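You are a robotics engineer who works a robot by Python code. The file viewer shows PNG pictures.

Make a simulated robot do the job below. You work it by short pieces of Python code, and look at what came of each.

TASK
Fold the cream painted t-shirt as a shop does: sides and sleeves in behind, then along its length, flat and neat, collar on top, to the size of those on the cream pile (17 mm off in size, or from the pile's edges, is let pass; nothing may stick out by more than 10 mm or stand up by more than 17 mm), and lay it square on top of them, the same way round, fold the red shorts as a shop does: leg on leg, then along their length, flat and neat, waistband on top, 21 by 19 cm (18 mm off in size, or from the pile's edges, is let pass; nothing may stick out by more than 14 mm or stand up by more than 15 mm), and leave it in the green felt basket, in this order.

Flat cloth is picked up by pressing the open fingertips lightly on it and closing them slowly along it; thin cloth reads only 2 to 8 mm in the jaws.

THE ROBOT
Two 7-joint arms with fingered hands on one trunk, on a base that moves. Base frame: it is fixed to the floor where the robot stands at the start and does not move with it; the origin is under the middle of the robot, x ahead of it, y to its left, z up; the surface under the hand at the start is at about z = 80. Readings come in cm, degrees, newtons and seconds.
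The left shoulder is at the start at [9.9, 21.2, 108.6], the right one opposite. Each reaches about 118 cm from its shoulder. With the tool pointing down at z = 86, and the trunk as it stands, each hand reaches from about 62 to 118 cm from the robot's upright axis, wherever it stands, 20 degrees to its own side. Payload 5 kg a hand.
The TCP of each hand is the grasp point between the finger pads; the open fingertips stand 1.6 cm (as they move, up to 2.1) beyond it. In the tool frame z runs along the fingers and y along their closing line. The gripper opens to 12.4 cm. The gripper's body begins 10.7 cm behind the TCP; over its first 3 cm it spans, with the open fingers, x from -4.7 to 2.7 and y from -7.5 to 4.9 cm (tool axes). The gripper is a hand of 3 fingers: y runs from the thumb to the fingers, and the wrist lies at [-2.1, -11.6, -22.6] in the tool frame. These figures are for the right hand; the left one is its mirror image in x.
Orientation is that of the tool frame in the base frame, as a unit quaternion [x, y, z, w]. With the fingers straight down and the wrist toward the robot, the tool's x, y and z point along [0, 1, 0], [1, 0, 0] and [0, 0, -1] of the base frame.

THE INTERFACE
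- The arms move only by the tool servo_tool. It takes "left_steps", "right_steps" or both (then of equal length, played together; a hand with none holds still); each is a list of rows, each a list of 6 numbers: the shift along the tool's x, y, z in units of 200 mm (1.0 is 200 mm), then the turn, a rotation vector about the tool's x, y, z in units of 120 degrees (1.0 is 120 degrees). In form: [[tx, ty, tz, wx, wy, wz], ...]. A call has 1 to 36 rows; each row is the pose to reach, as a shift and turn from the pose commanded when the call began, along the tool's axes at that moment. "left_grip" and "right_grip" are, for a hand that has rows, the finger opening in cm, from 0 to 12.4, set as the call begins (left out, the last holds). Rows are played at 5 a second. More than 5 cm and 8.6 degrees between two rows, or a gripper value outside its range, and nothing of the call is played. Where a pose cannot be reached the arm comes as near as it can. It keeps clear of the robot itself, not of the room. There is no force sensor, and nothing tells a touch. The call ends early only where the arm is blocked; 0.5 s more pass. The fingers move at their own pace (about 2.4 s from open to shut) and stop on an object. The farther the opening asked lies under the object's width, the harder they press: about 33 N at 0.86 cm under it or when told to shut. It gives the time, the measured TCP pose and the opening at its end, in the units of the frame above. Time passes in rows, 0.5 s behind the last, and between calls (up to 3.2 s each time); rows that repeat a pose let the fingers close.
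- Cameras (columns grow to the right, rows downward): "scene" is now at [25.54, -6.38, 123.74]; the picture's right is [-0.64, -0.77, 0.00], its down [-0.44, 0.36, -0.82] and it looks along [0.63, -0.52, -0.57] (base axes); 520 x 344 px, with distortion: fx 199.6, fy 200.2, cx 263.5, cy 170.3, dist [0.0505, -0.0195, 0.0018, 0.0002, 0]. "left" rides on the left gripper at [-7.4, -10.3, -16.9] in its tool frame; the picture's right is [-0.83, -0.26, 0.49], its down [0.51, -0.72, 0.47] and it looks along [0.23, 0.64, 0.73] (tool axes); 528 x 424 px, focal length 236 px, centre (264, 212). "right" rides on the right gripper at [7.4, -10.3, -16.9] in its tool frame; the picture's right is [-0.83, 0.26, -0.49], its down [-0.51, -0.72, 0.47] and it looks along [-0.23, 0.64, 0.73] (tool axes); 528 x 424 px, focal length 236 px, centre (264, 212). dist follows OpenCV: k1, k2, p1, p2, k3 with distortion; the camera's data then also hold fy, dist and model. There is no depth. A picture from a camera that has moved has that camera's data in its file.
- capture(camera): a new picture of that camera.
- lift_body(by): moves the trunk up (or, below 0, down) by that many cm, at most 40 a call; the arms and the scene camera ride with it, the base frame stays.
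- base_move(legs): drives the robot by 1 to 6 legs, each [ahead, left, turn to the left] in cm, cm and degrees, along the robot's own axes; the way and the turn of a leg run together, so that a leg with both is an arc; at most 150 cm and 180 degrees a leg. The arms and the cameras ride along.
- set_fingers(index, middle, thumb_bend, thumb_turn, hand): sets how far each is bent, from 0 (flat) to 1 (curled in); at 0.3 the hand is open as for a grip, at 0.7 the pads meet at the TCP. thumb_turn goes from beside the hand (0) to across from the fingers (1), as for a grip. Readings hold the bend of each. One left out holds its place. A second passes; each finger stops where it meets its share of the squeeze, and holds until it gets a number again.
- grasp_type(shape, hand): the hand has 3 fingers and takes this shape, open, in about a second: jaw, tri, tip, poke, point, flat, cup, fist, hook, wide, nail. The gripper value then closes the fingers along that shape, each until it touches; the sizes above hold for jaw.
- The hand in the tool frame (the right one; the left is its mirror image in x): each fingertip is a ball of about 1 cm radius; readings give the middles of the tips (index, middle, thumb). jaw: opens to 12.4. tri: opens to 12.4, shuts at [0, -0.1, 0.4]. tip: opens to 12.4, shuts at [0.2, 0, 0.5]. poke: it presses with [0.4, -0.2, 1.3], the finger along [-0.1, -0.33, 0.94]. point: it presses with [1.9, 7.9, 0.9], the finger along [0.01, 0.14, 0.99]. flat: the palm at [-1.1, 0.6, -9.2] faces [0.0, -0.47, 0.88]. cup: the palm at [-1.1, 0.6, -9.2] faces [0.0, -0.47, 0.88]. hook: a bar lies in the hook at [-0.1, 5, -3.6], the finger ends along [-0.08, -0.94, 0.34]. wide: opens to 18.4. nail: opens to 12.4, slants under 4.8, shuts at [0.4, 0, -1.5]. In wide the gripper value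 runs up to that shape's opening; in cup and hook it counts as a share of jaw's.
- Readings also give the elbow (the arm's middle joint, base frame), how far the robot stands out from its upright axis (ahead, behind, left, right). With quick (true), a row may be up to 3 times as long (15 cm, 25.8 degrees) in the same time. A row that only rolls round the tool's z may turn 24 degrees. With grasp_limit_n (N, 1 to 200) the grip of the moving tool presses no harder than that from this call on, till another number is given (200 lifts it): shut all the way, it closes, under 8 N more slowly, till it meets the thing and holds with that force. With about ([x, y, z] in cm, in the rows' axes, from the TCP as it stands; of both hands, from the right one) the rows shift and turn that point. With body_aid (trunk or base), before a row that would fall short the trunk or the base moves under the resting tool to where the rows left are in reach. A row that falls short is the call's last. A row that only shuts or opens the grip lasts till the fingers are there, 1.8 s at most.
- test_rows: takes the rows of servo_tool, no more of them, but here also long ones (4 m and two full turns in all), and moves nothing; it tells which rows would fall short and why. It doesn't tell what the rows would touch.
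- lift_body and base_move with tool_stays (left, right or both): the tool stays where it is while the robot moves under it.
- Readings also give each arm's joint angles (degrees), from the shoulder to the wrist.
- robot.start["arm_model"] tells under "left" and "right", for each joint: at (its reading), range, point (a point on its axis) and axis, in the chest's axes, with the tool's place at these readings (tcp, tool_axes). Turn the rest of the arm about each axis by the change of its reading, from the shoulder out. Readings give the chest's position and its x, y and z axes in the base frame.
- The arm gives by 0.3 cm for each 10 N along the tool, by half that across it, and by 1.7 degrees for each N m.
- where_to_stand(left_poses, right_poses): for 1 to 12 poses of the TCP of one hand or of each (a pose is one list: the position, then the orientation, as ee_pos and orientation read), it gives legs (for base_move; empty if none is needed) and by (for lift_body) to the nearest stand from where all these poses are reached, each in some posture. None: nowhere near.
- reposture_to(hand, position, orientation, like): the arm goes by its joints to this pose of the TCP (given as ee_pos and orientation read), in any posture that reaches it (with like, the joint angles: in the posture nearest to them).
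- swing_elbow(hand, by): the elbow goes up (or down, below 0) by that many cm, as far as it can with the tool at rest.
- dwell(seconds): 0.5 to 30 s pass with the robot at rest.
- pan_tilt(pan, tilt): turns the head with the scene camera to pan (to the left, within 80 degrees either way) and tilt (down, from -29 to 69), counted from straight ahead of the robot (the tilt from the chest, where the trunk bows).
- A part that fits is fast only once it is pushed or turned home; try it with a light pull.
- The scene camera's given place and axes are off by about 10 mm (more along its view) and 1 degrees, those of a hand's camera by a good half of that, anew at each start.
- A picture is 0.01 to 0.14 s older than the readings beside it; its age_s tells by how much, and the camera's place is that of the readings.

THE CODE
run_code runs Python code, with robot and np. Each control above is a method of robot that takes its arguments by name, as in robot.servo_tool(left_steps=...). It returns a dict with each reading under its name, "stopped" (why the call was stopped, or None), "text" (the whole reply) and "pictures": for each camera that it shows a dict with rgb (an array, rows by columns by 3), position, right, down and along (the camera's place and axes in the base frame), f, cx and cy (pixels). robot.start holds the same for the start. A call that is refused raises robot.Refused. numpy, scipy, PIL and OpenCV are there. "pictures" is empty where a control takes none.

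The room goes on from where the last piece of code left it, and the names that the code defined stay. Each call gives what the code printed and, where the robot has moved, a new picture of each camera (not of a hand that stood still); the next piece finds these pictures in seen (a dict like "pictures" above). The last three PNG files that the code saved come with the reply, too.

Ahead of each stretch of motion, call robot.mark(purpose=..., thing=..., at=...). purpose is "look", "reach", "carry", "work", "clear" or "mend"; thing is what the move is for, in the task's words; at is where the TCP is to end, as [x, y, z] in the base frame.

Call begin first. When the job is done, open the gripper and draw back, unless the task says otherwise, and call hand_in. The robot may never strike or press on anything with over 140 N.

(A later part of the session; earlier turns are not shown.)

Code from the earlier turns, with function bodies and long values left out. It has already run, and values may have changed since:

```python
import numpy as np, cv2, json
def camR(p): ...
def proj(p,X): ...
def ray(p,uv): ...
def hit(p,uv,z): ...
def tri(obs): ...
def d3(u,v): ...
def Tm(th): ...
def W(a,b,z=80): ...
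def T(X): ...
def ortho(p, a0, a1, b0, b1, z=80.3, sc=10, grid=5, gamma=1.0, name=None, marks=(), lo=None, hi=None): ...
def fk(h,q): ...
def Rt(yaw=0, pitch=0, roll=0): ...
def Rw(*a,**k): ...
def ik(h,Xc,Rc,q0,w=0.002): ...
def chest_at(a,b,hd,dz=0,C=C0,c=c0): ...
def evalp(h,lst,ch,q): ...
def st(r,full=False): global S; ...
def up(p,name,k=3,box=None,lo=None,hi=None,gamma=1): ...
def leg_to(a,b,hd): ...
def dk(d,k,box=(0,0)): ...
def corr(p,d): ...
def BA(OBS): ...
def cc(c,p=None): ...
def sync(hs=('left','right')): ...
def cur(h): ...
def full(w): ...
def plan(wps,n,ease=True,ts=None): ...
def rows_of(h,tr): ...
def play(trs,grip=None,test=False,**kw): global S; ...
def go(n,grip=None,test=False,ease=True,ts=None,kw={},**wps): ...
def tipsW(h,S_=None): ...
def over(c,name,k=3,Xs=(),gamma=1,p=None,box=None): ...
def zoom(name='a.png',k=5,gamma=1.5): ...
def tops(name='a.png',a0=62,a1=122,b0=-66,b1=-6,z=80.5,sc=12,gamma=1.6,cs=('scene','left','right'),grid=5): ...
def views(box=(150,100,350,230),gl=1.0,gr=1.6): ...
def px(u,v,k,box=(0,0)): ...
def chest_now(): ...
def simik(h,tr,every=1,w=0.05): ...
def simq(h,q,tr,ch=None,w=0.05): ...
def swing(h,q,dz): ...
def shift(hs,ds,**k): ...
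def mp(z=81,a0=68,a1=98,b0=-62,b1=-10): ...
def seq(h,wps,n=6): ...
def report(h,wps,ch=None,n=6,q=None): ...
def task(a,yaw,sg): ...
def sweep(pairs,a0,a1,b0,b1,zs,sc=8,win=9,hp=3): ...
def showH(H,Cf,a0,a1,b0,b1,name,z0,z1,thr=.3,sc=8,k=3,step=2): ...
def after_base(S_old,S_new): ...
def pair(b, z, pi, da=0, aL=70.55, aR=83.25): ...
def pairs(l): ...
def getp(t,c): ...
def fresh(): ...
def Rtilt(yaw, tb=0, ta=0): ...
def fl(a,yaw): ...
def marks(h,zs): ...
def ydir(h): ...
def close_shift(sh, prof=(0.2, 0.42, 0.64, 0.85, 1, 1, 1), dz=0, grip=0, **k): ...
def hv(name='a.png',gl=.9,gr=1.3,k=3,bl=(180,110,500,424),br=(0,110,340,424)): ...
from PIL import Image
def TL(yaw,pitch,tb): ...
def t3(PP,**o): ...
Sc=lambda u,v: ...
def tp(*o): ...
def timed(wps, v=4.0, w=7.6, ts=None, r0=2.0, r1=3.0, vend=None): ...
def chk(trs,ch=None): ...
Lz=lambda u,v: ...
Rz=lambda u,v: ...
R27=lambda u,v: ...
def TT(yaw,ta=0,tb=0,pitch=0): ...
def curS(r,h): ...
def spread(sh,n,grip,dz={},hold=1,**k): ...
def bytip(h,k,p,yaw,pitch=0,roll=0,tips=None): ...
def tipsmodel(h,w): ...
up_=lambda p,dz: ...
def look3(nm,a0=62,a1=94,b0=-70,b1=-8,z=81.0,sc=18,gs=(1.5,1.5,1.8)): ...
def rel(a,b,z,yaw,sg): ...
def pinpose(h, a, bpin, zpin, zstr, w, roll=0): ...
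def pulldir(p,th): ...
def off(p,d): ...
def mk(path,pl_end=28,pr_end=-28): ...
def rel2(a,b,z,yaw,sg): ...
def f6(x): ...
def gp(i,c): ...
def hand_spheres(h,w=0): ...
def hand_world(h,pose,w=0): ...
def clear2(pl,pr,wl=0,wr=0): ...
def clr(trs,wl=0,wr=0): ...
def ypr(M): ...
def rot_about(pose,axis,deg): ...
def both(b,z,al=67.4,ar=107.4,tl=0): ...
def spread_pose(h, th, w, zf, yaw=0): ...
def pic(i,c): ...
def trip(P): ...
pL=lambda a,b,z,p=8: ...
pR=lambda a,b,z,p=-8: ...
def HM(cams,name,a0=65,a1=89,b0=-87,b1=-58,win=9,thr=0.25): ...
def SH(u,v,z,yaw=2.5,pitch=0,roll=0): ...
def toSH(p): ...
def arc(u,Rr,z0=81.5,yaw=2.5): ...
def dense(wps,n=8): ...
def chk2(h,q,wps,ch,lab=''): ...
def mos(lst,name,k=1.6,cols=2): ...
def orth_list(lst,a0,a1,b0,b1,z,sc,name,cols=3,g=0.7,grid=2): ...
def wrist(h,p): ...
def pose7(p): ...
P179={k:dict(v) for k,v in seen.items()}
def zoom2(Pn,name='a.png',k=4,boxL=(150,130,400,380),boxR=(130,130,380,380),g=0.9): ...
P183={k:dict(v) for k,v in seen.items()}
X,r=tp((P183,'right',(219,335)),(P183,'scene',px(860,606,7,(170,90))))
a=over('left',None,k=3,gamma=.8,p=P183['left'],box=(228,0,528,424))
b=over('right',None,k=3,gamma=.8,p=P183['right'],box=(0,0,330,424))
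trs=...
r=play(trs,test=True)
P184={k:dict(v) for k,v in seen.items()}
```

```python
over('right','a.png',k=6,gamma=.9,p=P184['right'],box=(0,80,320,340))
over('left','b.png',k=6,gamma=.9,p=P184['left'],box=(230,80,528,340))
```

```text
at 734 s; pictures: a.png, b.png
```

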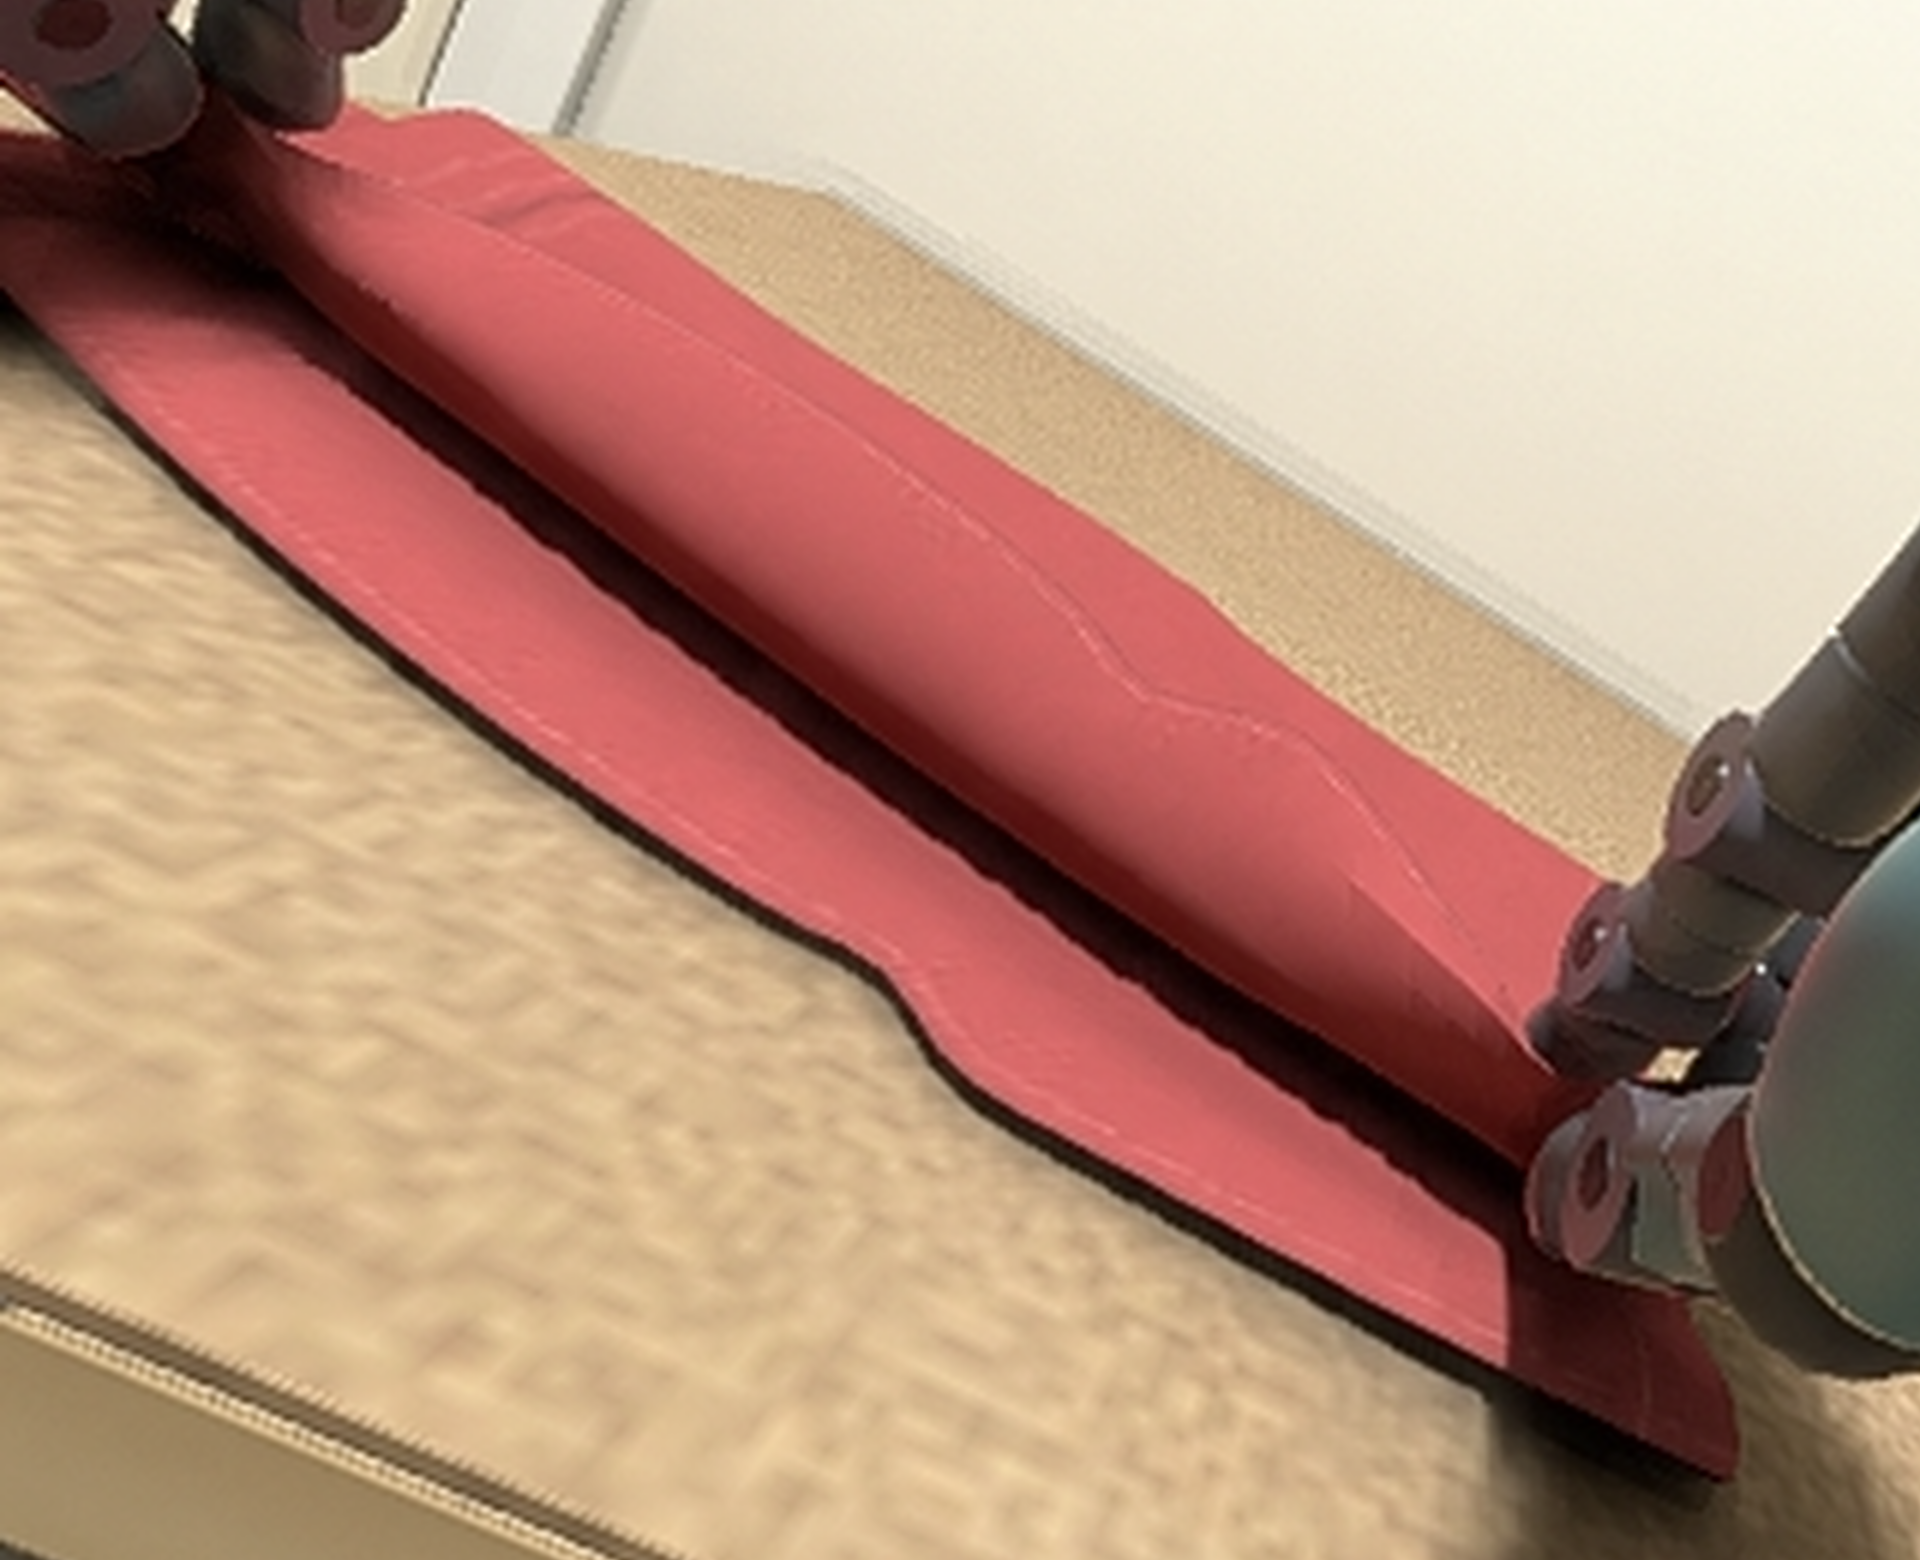

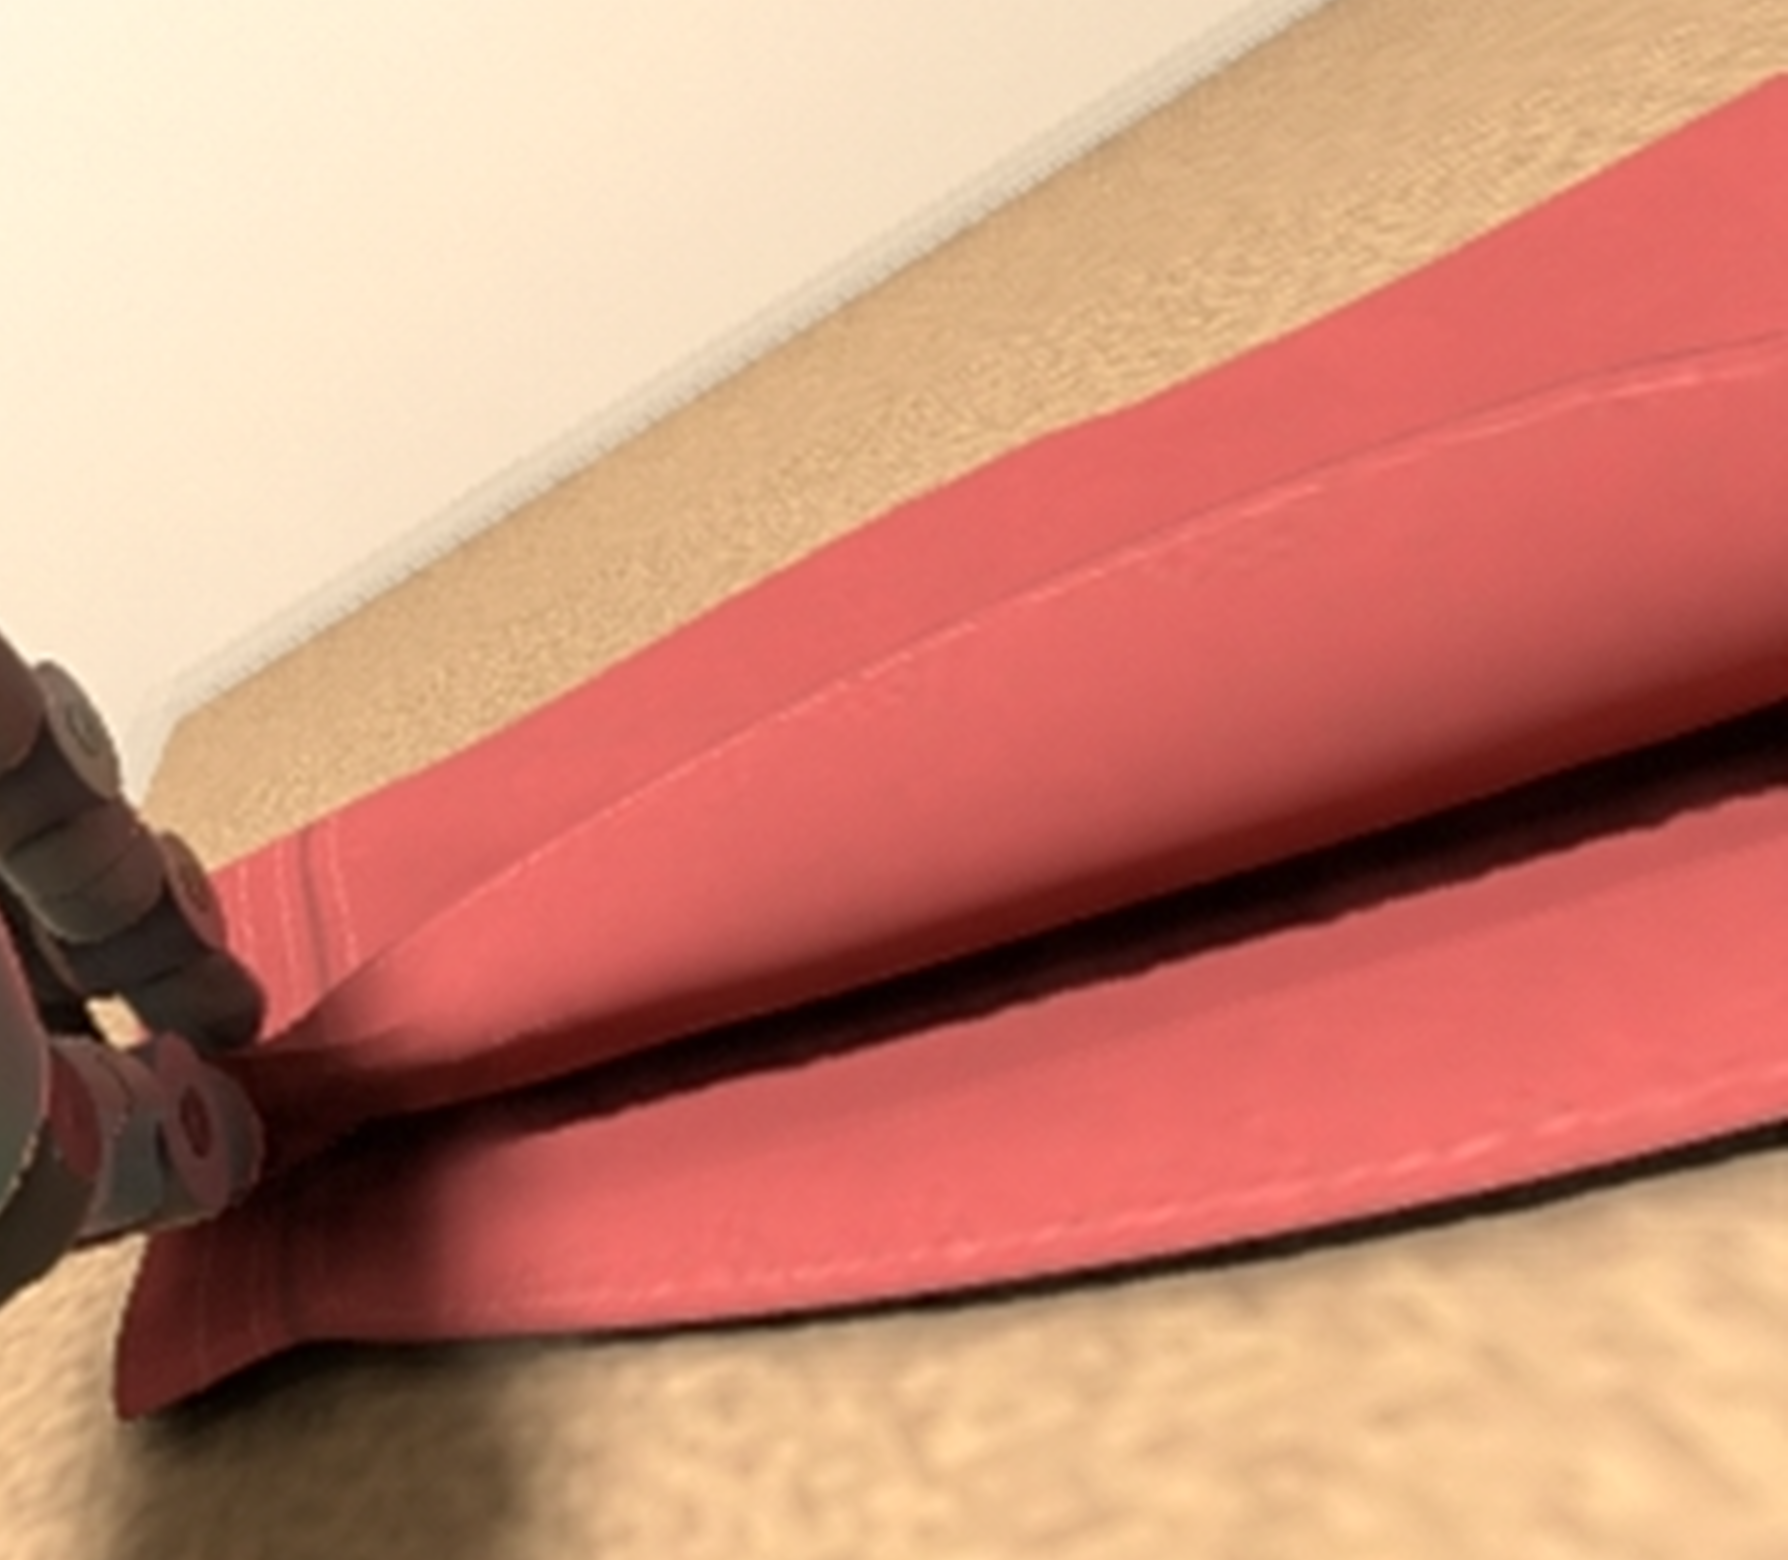

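```python
def hitu(p,uv,u):
    A=toSH(T(hit(p,uv,80.0))); B=toSH(T(hit(p,uv,84.0))); t=(u-A[0])/(B[0]-A[0]); return (A+t*(B-A)).round(2)
pr=cc('right',P184['right']); pl=cc('left',P184['left'])
print('step',hitu(pr,px(1150,697,6,(0,80)),19.8),'step2',hitu(pr,px(1300,738,6,(0,80)),22))
print('lower step',toSH(T(hit(pr,px(880,965,6,(0,80)),80.6))),'lower hem corner',toSH(T(hit(pr,px(1735,1480,6,(0,80)),81.0))))
print('lower w corner',toSH(T(hit(pl,px(120,1415,6,(230,80)),81.1))))
X,r=tp((P184,'right',px(590,200,6,(0,80))),(P184,'left',px(305,826,6,(230,80)))); print('waist roll',toSH(X),r)
X,r=tp((P184,'right',px(1200,595,6,(0,80))),(P184,'left',px(1040,437,6,(230,80)))); print('crotch roll',toSH(X),r)
ps=cc('scene',P184['scene'])
for uv in ((858,387),(620,372),(370,380)): print(toSH(T(hit(ps,px(*uv,7,(170,120)),81.6))))
```

```text
step [19.8  -0.29 78.83] step2 [ 22.   -36.11  91.65]
lower step [ 19.69 -19.63  80.6 ] lower hem corner [ 32.94 -22.06  81.  ]
lower w corner [  0.19 -13.83  81.1 ]
waist roll [ 4.61 -2.42 83.21] [[0.8, -0.8], [0.4, 1.1]]
crotch roll [19.69 -2.05 82.4 ] [[-0.0, 0.1], [-0.1, -0.2]]
[32.91 -3.63 81.6 ]
[19.06 -0.62 81.6 ]
[ 4.3   0.65 81.6 ]
at 734 s; pictures: none, as the robot has not moved
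```

```python
robot.mark(purpose='clear',thing='red shorts',at=[float(x) for x in W(*SH(2.3,-16,86)[:3])])
trs={'left':[SH(2.3,-10.8,84.0,2.5,35),SH(2.3,-11.1,84.15,2.5,34),SH(2.3,-11.6,84.2,2.5,32),SH(2.3,-12.2,84.2,2.5,30),SH(2.3,-12.7,84.2,2.5,28),SH(2.3,-12.9,84.2,2.5,27)],
     'right':[SH(29.4,-19.0,84.1,2.5,35),SH(29.4,-19.2,84.3,2.5,34),SH(29.4,-19.6,84.35,2.5,32),SH(29.4,-20.2,84.3,2.5,30),SH(29.4,-20.7,84.25,2.5,28),SH(29.4,-20.9,84.2,2.5,27)]}
trs={h:np.array(t) for h,t in trs.items()}; chk(trs)
play(trs,grip=3.0); fresh(); P185={k:dict(v) for k,v in seen.items()}
def both(Pn,name='a.png',k=3,g=.9,bl=(208,40,528,424),br=(0,40,340,424)):
    Image.fromarray(np.hstack([over('left',None,k=k,gamma=g,p=Pn['left'],box=bl),over('right',None,k=k,gamma=g,p=Pn['right'],box=br)])).save(name)
both(P185)
```

```text
left 6 rows; maxstep 3.0 |q6|min 77.0 err 0.0 marg 19.0 end [ 75.  49. -90. 125. -12. -78.  94.] elb [ 44.  68. 108.]
right 6 rows; maxstep 3.0 |q6|min 69.0 err 0.0 marg 11.0 end [ 60.  58. -78. 133. -18. -71.  88.] elb [ 34. -47. 106.]
t 735.8 stopped None wall 15s ["left joints allow a turn about the tool's z of", "right joints allow a turn about the tool's z of"]
  left [75.95 24.45 84.25] err [ 0.09 -0.24  0.05] rot [-0.1 -0.2 -0. ] w 3.02 tipz [84.92 84.88 82.66] tips [[-0.85, 2.53, 0.54], [1.61, 2.56, 0.6], [0.01, -2.62, 0.45]] elb [ 44.  68. 108.] q [ 75.  49. -90. 125. -12. -78.  94.]
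  right [69.01 -2.98 84.05] err [-0.04 -0.25 -0.15] rot [-0.1 -0.1 -0.1] w 3.04 tipz [84.73 84.75 82.51] tips [[0.86, 2.48, 0.51], [-1.56, 2.54, 0.52], [0.0, -2.65, 0.37]] elb [ 34. -47. 106.] q [ 59.  58. -78. 133. -18. -70.  88.]
at 736 s; pictures: scene, right, left, a.png
```

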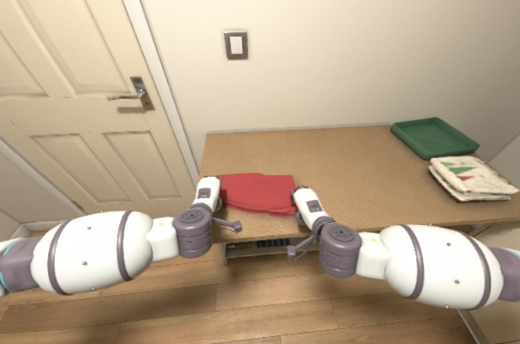

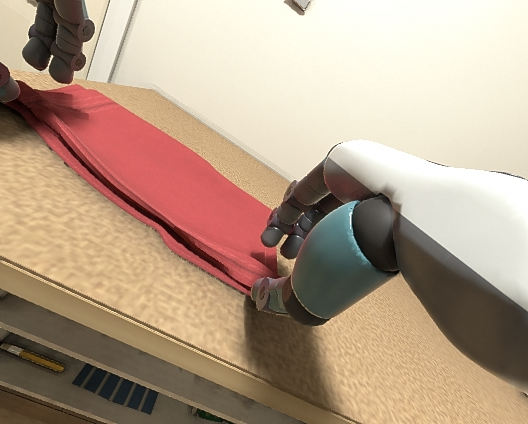

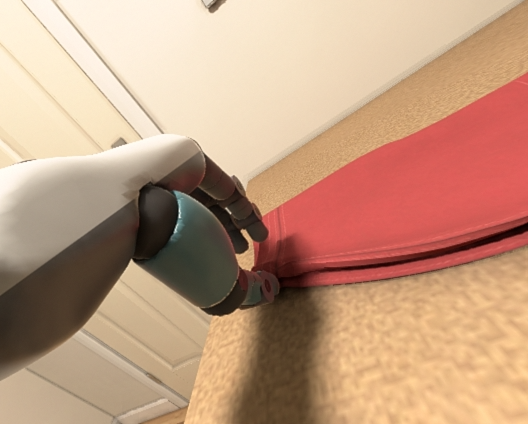

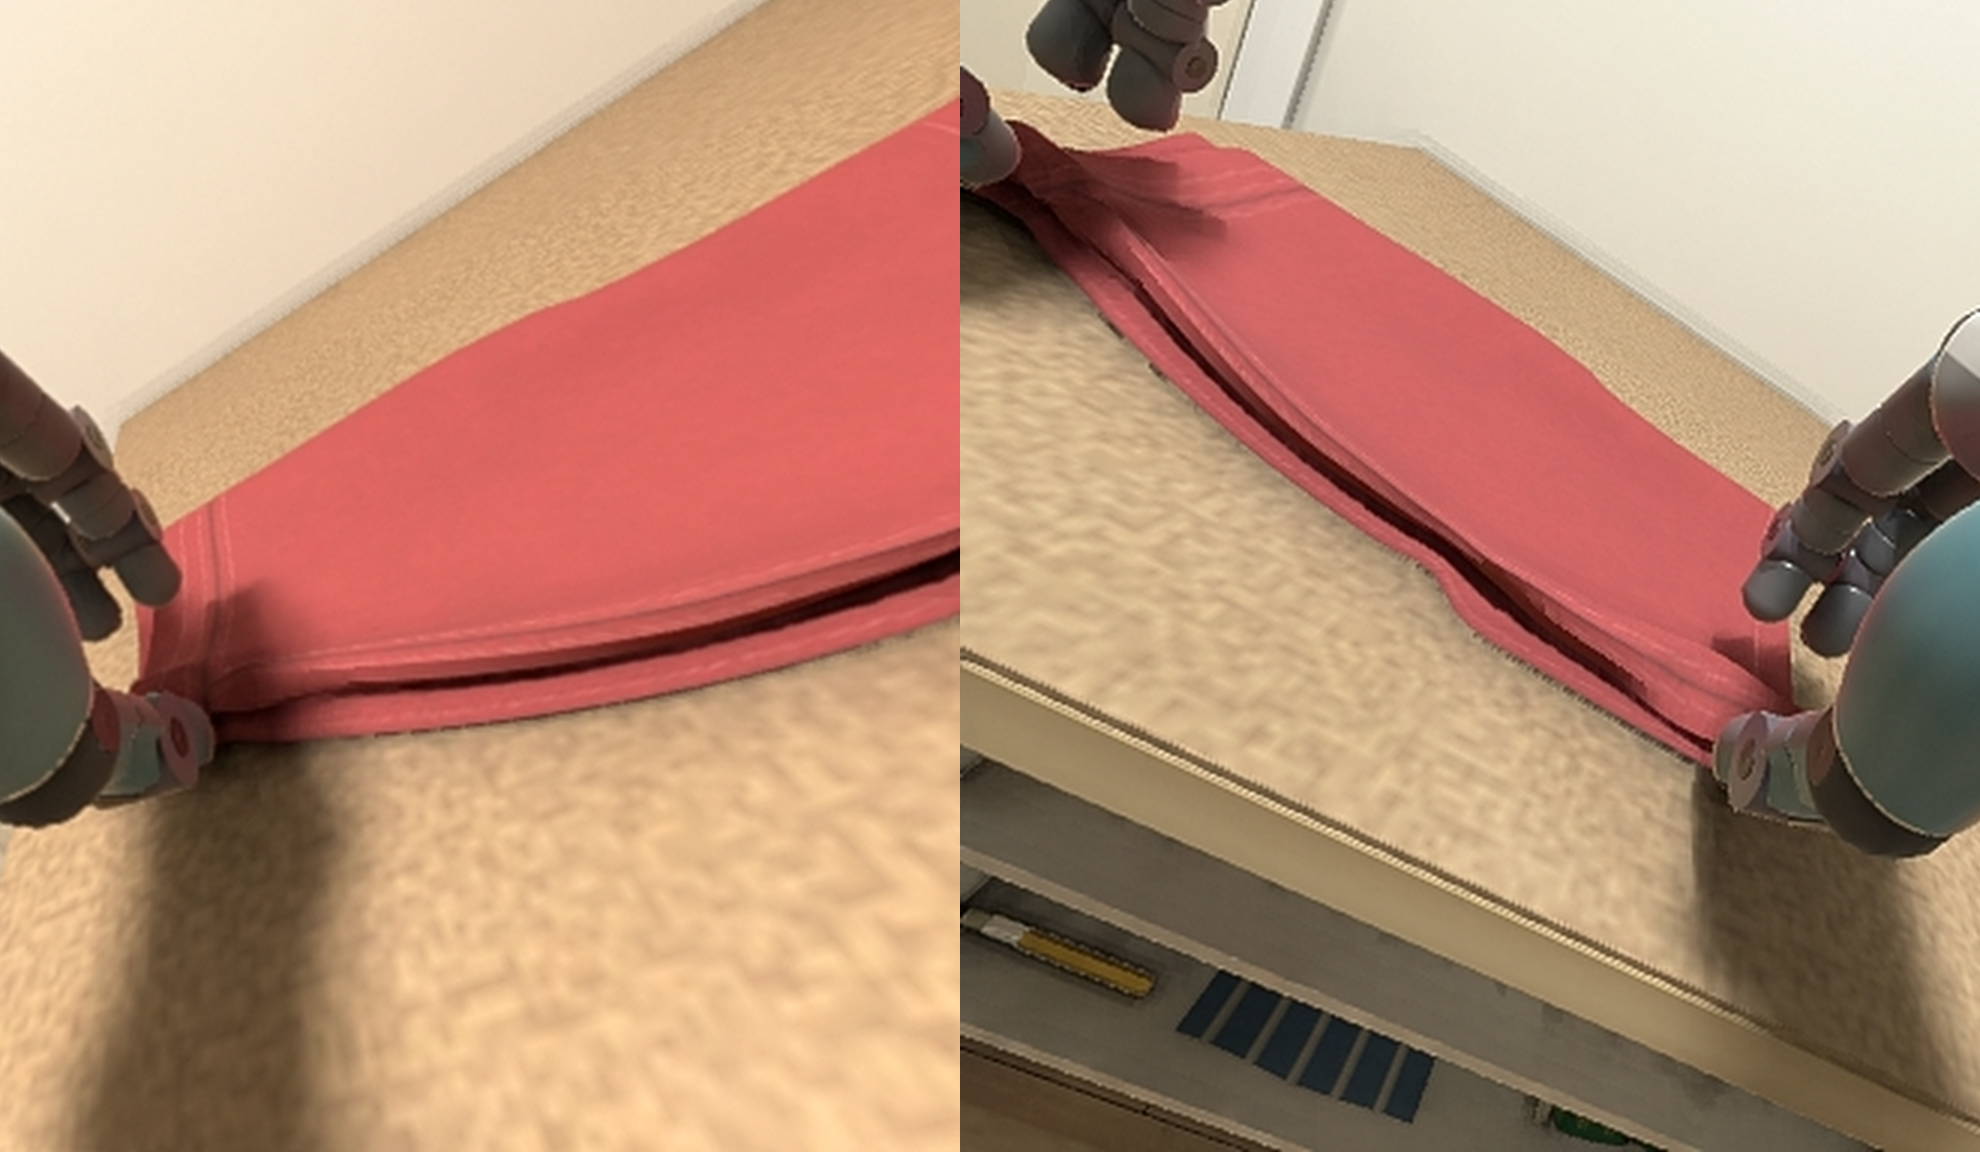

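```python
trs=timed({'left':[SH(2.3,-14.6,84.4,2.5,22),SH(2.3,-15.6,85.6,2.5,16),SH(2.5,-15.4,88.5,2.5,8)],'right':[SH(29.4,-22.6,84.4,2.5,22),SH(29.4,-23.4,85.6,2.5,16),SH(29.2,-22.8,88.5,2.5,8)]},v=1.2,w=4); chk(trs)
r=play(trs,test=True); assert 'every row is in reach' in r['text']
play(trs); fresh(); P186={k:dict(v) for k,v in seen.items()}
both(P186)
orth_list([(P186,'scene'),(P186,'left'),(P186,'right')],62,96,-10,34,81.4,15,'b.png',g=0.9)
```

```text
left 9 rows; maxstep 6.0 |q6|min 78.0 err 0.1 marg 16.0 end [ 83.  50. -84. 128.  20. -82.  85.] elb [ 46.  68. 112.]
right 9 rows; maxstep 7.0 |q6|min 71.0 err 0.1 marg 7.0 end [ 70.  58. -74. 136.  17. -78.  76.] elb [ 38. -47. 110.]
every row is in reach
left fingertips at the last pose, as now bent (base frame): [[79.0, -8.7, 88.4], [79.9, -6.4, 88.4], [74.6, -6.1, 87.8]]
right fingertips at the last pose, as now bent (base frame): [[63.1, -29.5, 88.2], [62.2, -31.7, 88.2], [58.1, -28.4, 87.6]]
t 738.1 stopped None wall 5s ["left joints allow a turn about the tool's z of", "right joints allow a turn about the tool's z of"]
  left [73.5  24.37 88.5 ] err [ 0.13 -0.01  0.  ] rot [-0.2  0.1 -0.3] w 3.03 tipz [88.33 88.27 87.68] tips [[-0.85, 2.53, 0.54], [1.61, 2.56, 0.6], [0.01, -2.62, 0.45]] elb [ 46.  68. 112.] q [ 83.  50. -84. 128.  19. -82.  84.]
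  right [67.17 -2.9  88.34] err [ 0.02 -0.28 -0.16] rot [0.  0.1 0. ] w 3.04 tipz [88.18 88.18 87.61] tips [[0.86, 2.48, 0.51], [-1.56, 2.54, 0.52], [0.0, -2.65, 0.37]] elb [ 37. -47. 110.] q [ 70.  58. -74. 136.  16. -78.  76.]
at 738 s; pictures: scene, right, left, a.png, b.png
```

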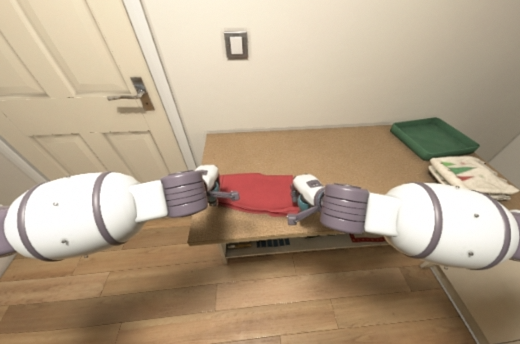

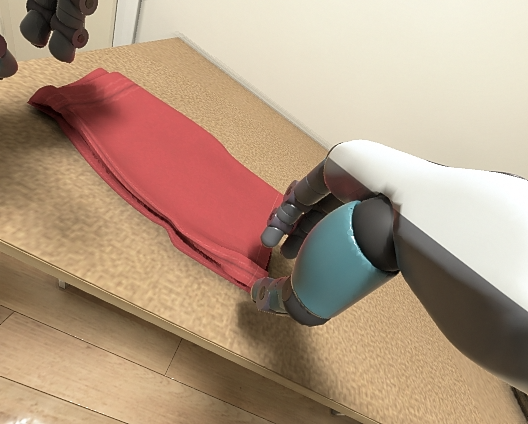

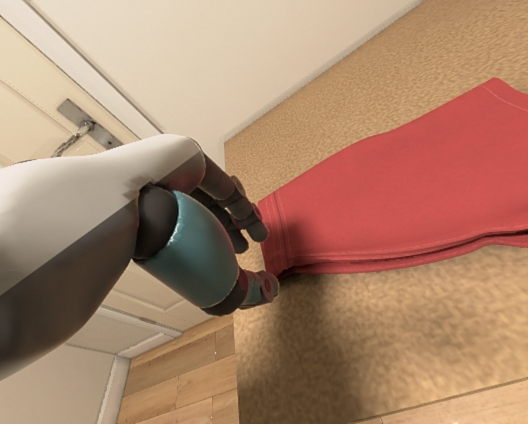

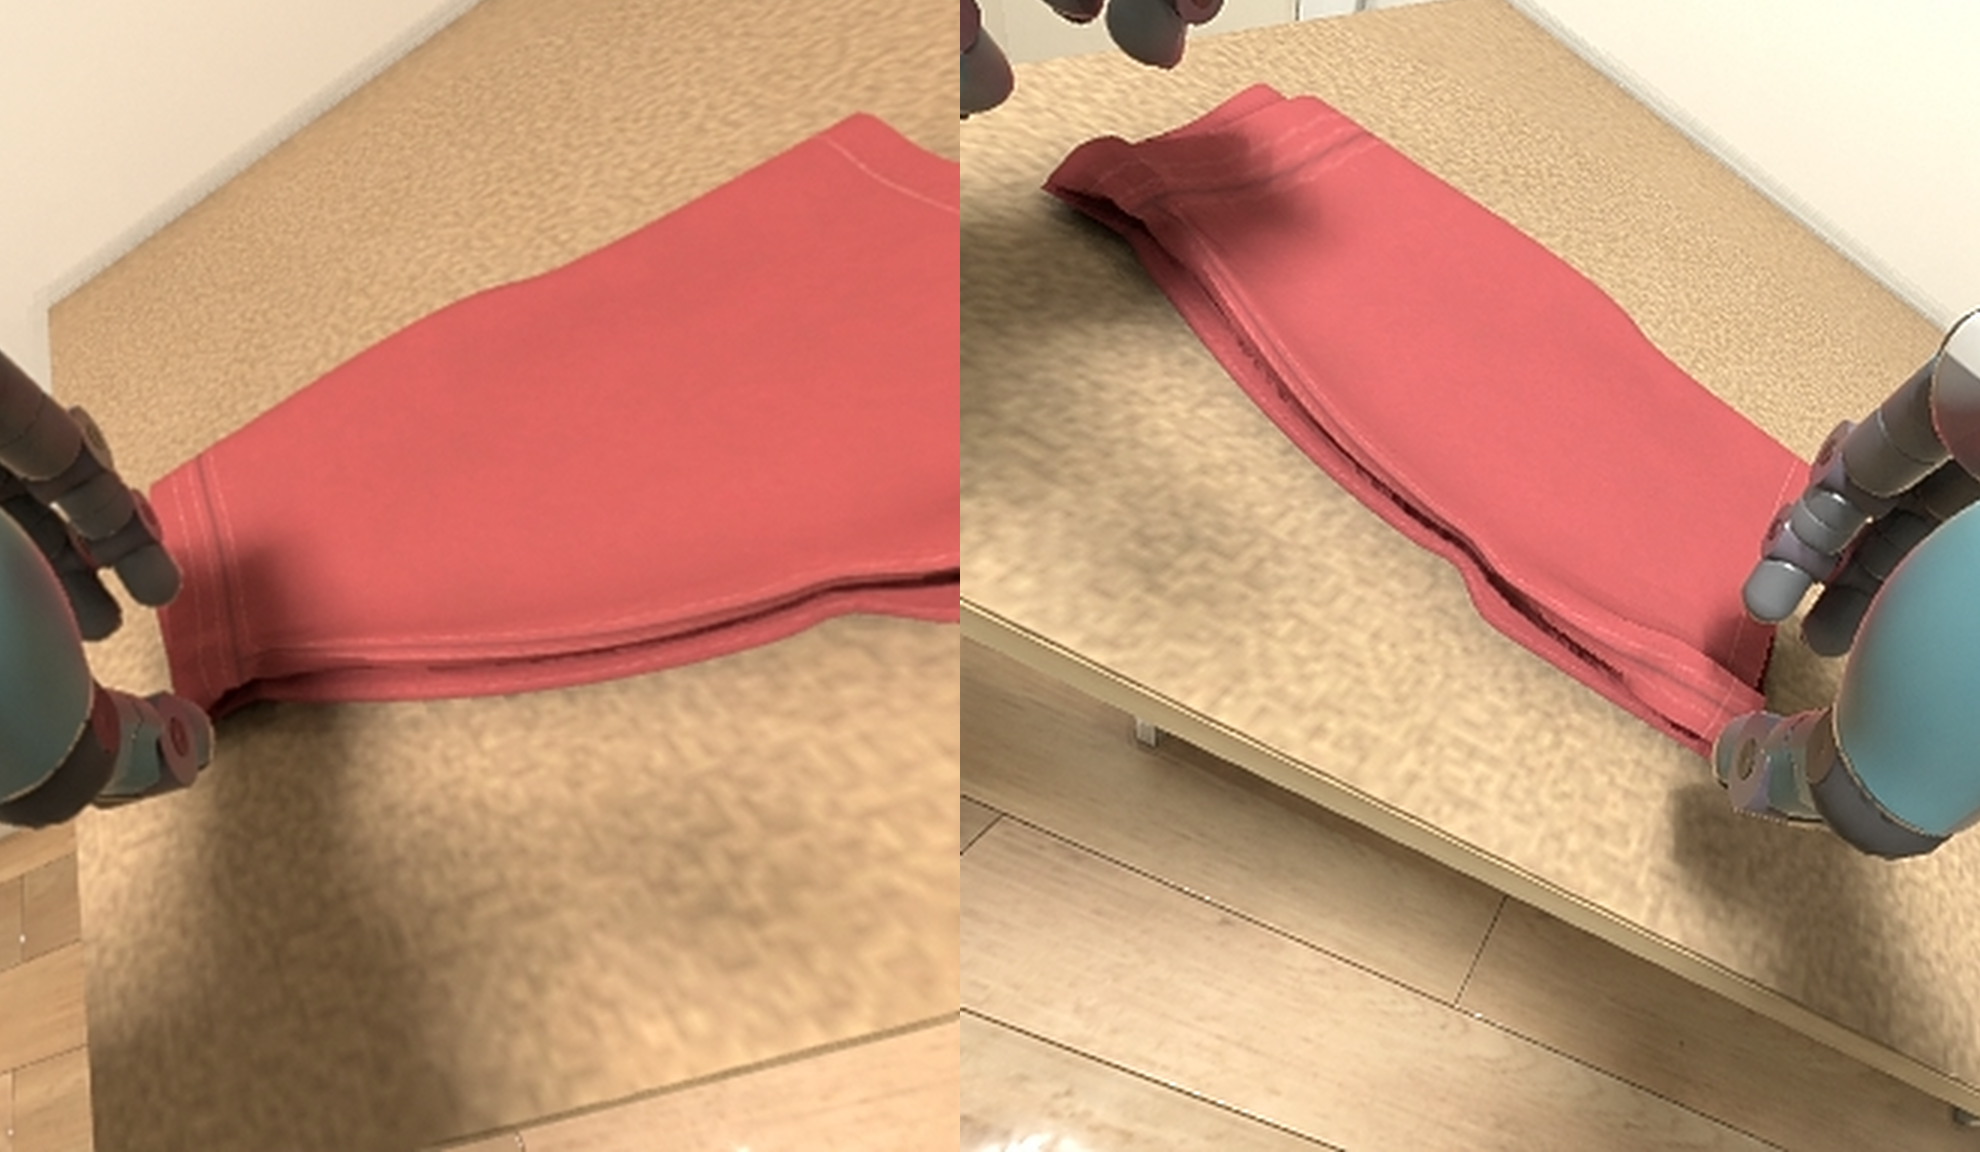

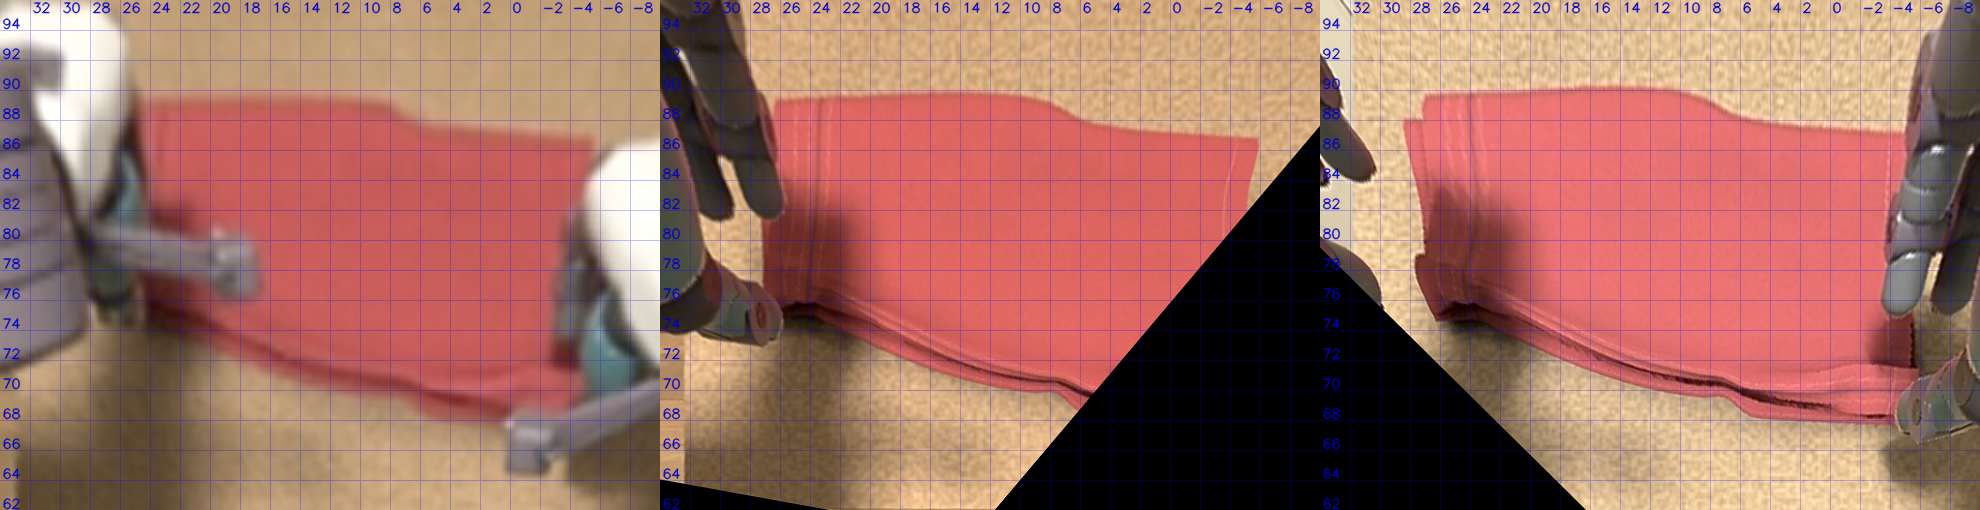

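```python
a=over('right',None,k=9,gamma=.7,p=P186['right'],box=(15,55,135,165)); b=over('right',None,k=9,gamma=.7,p=P186['right'],box=(185,205,285,315))
Image.fromarray(np.hstack([a,b])).save('a.png')
a=over('left',None,k=9,gamma=.7,p=P186['left'],box=(245,190,355,300)); b=over('right',None,k=9,gamma=.7,p=P185['right'],box=(185,205,285,315))
Image.fromarray(np.hstack([a,b])).save('b.png')
```

```text
at 738 s; pictures: a.png, b.png
```

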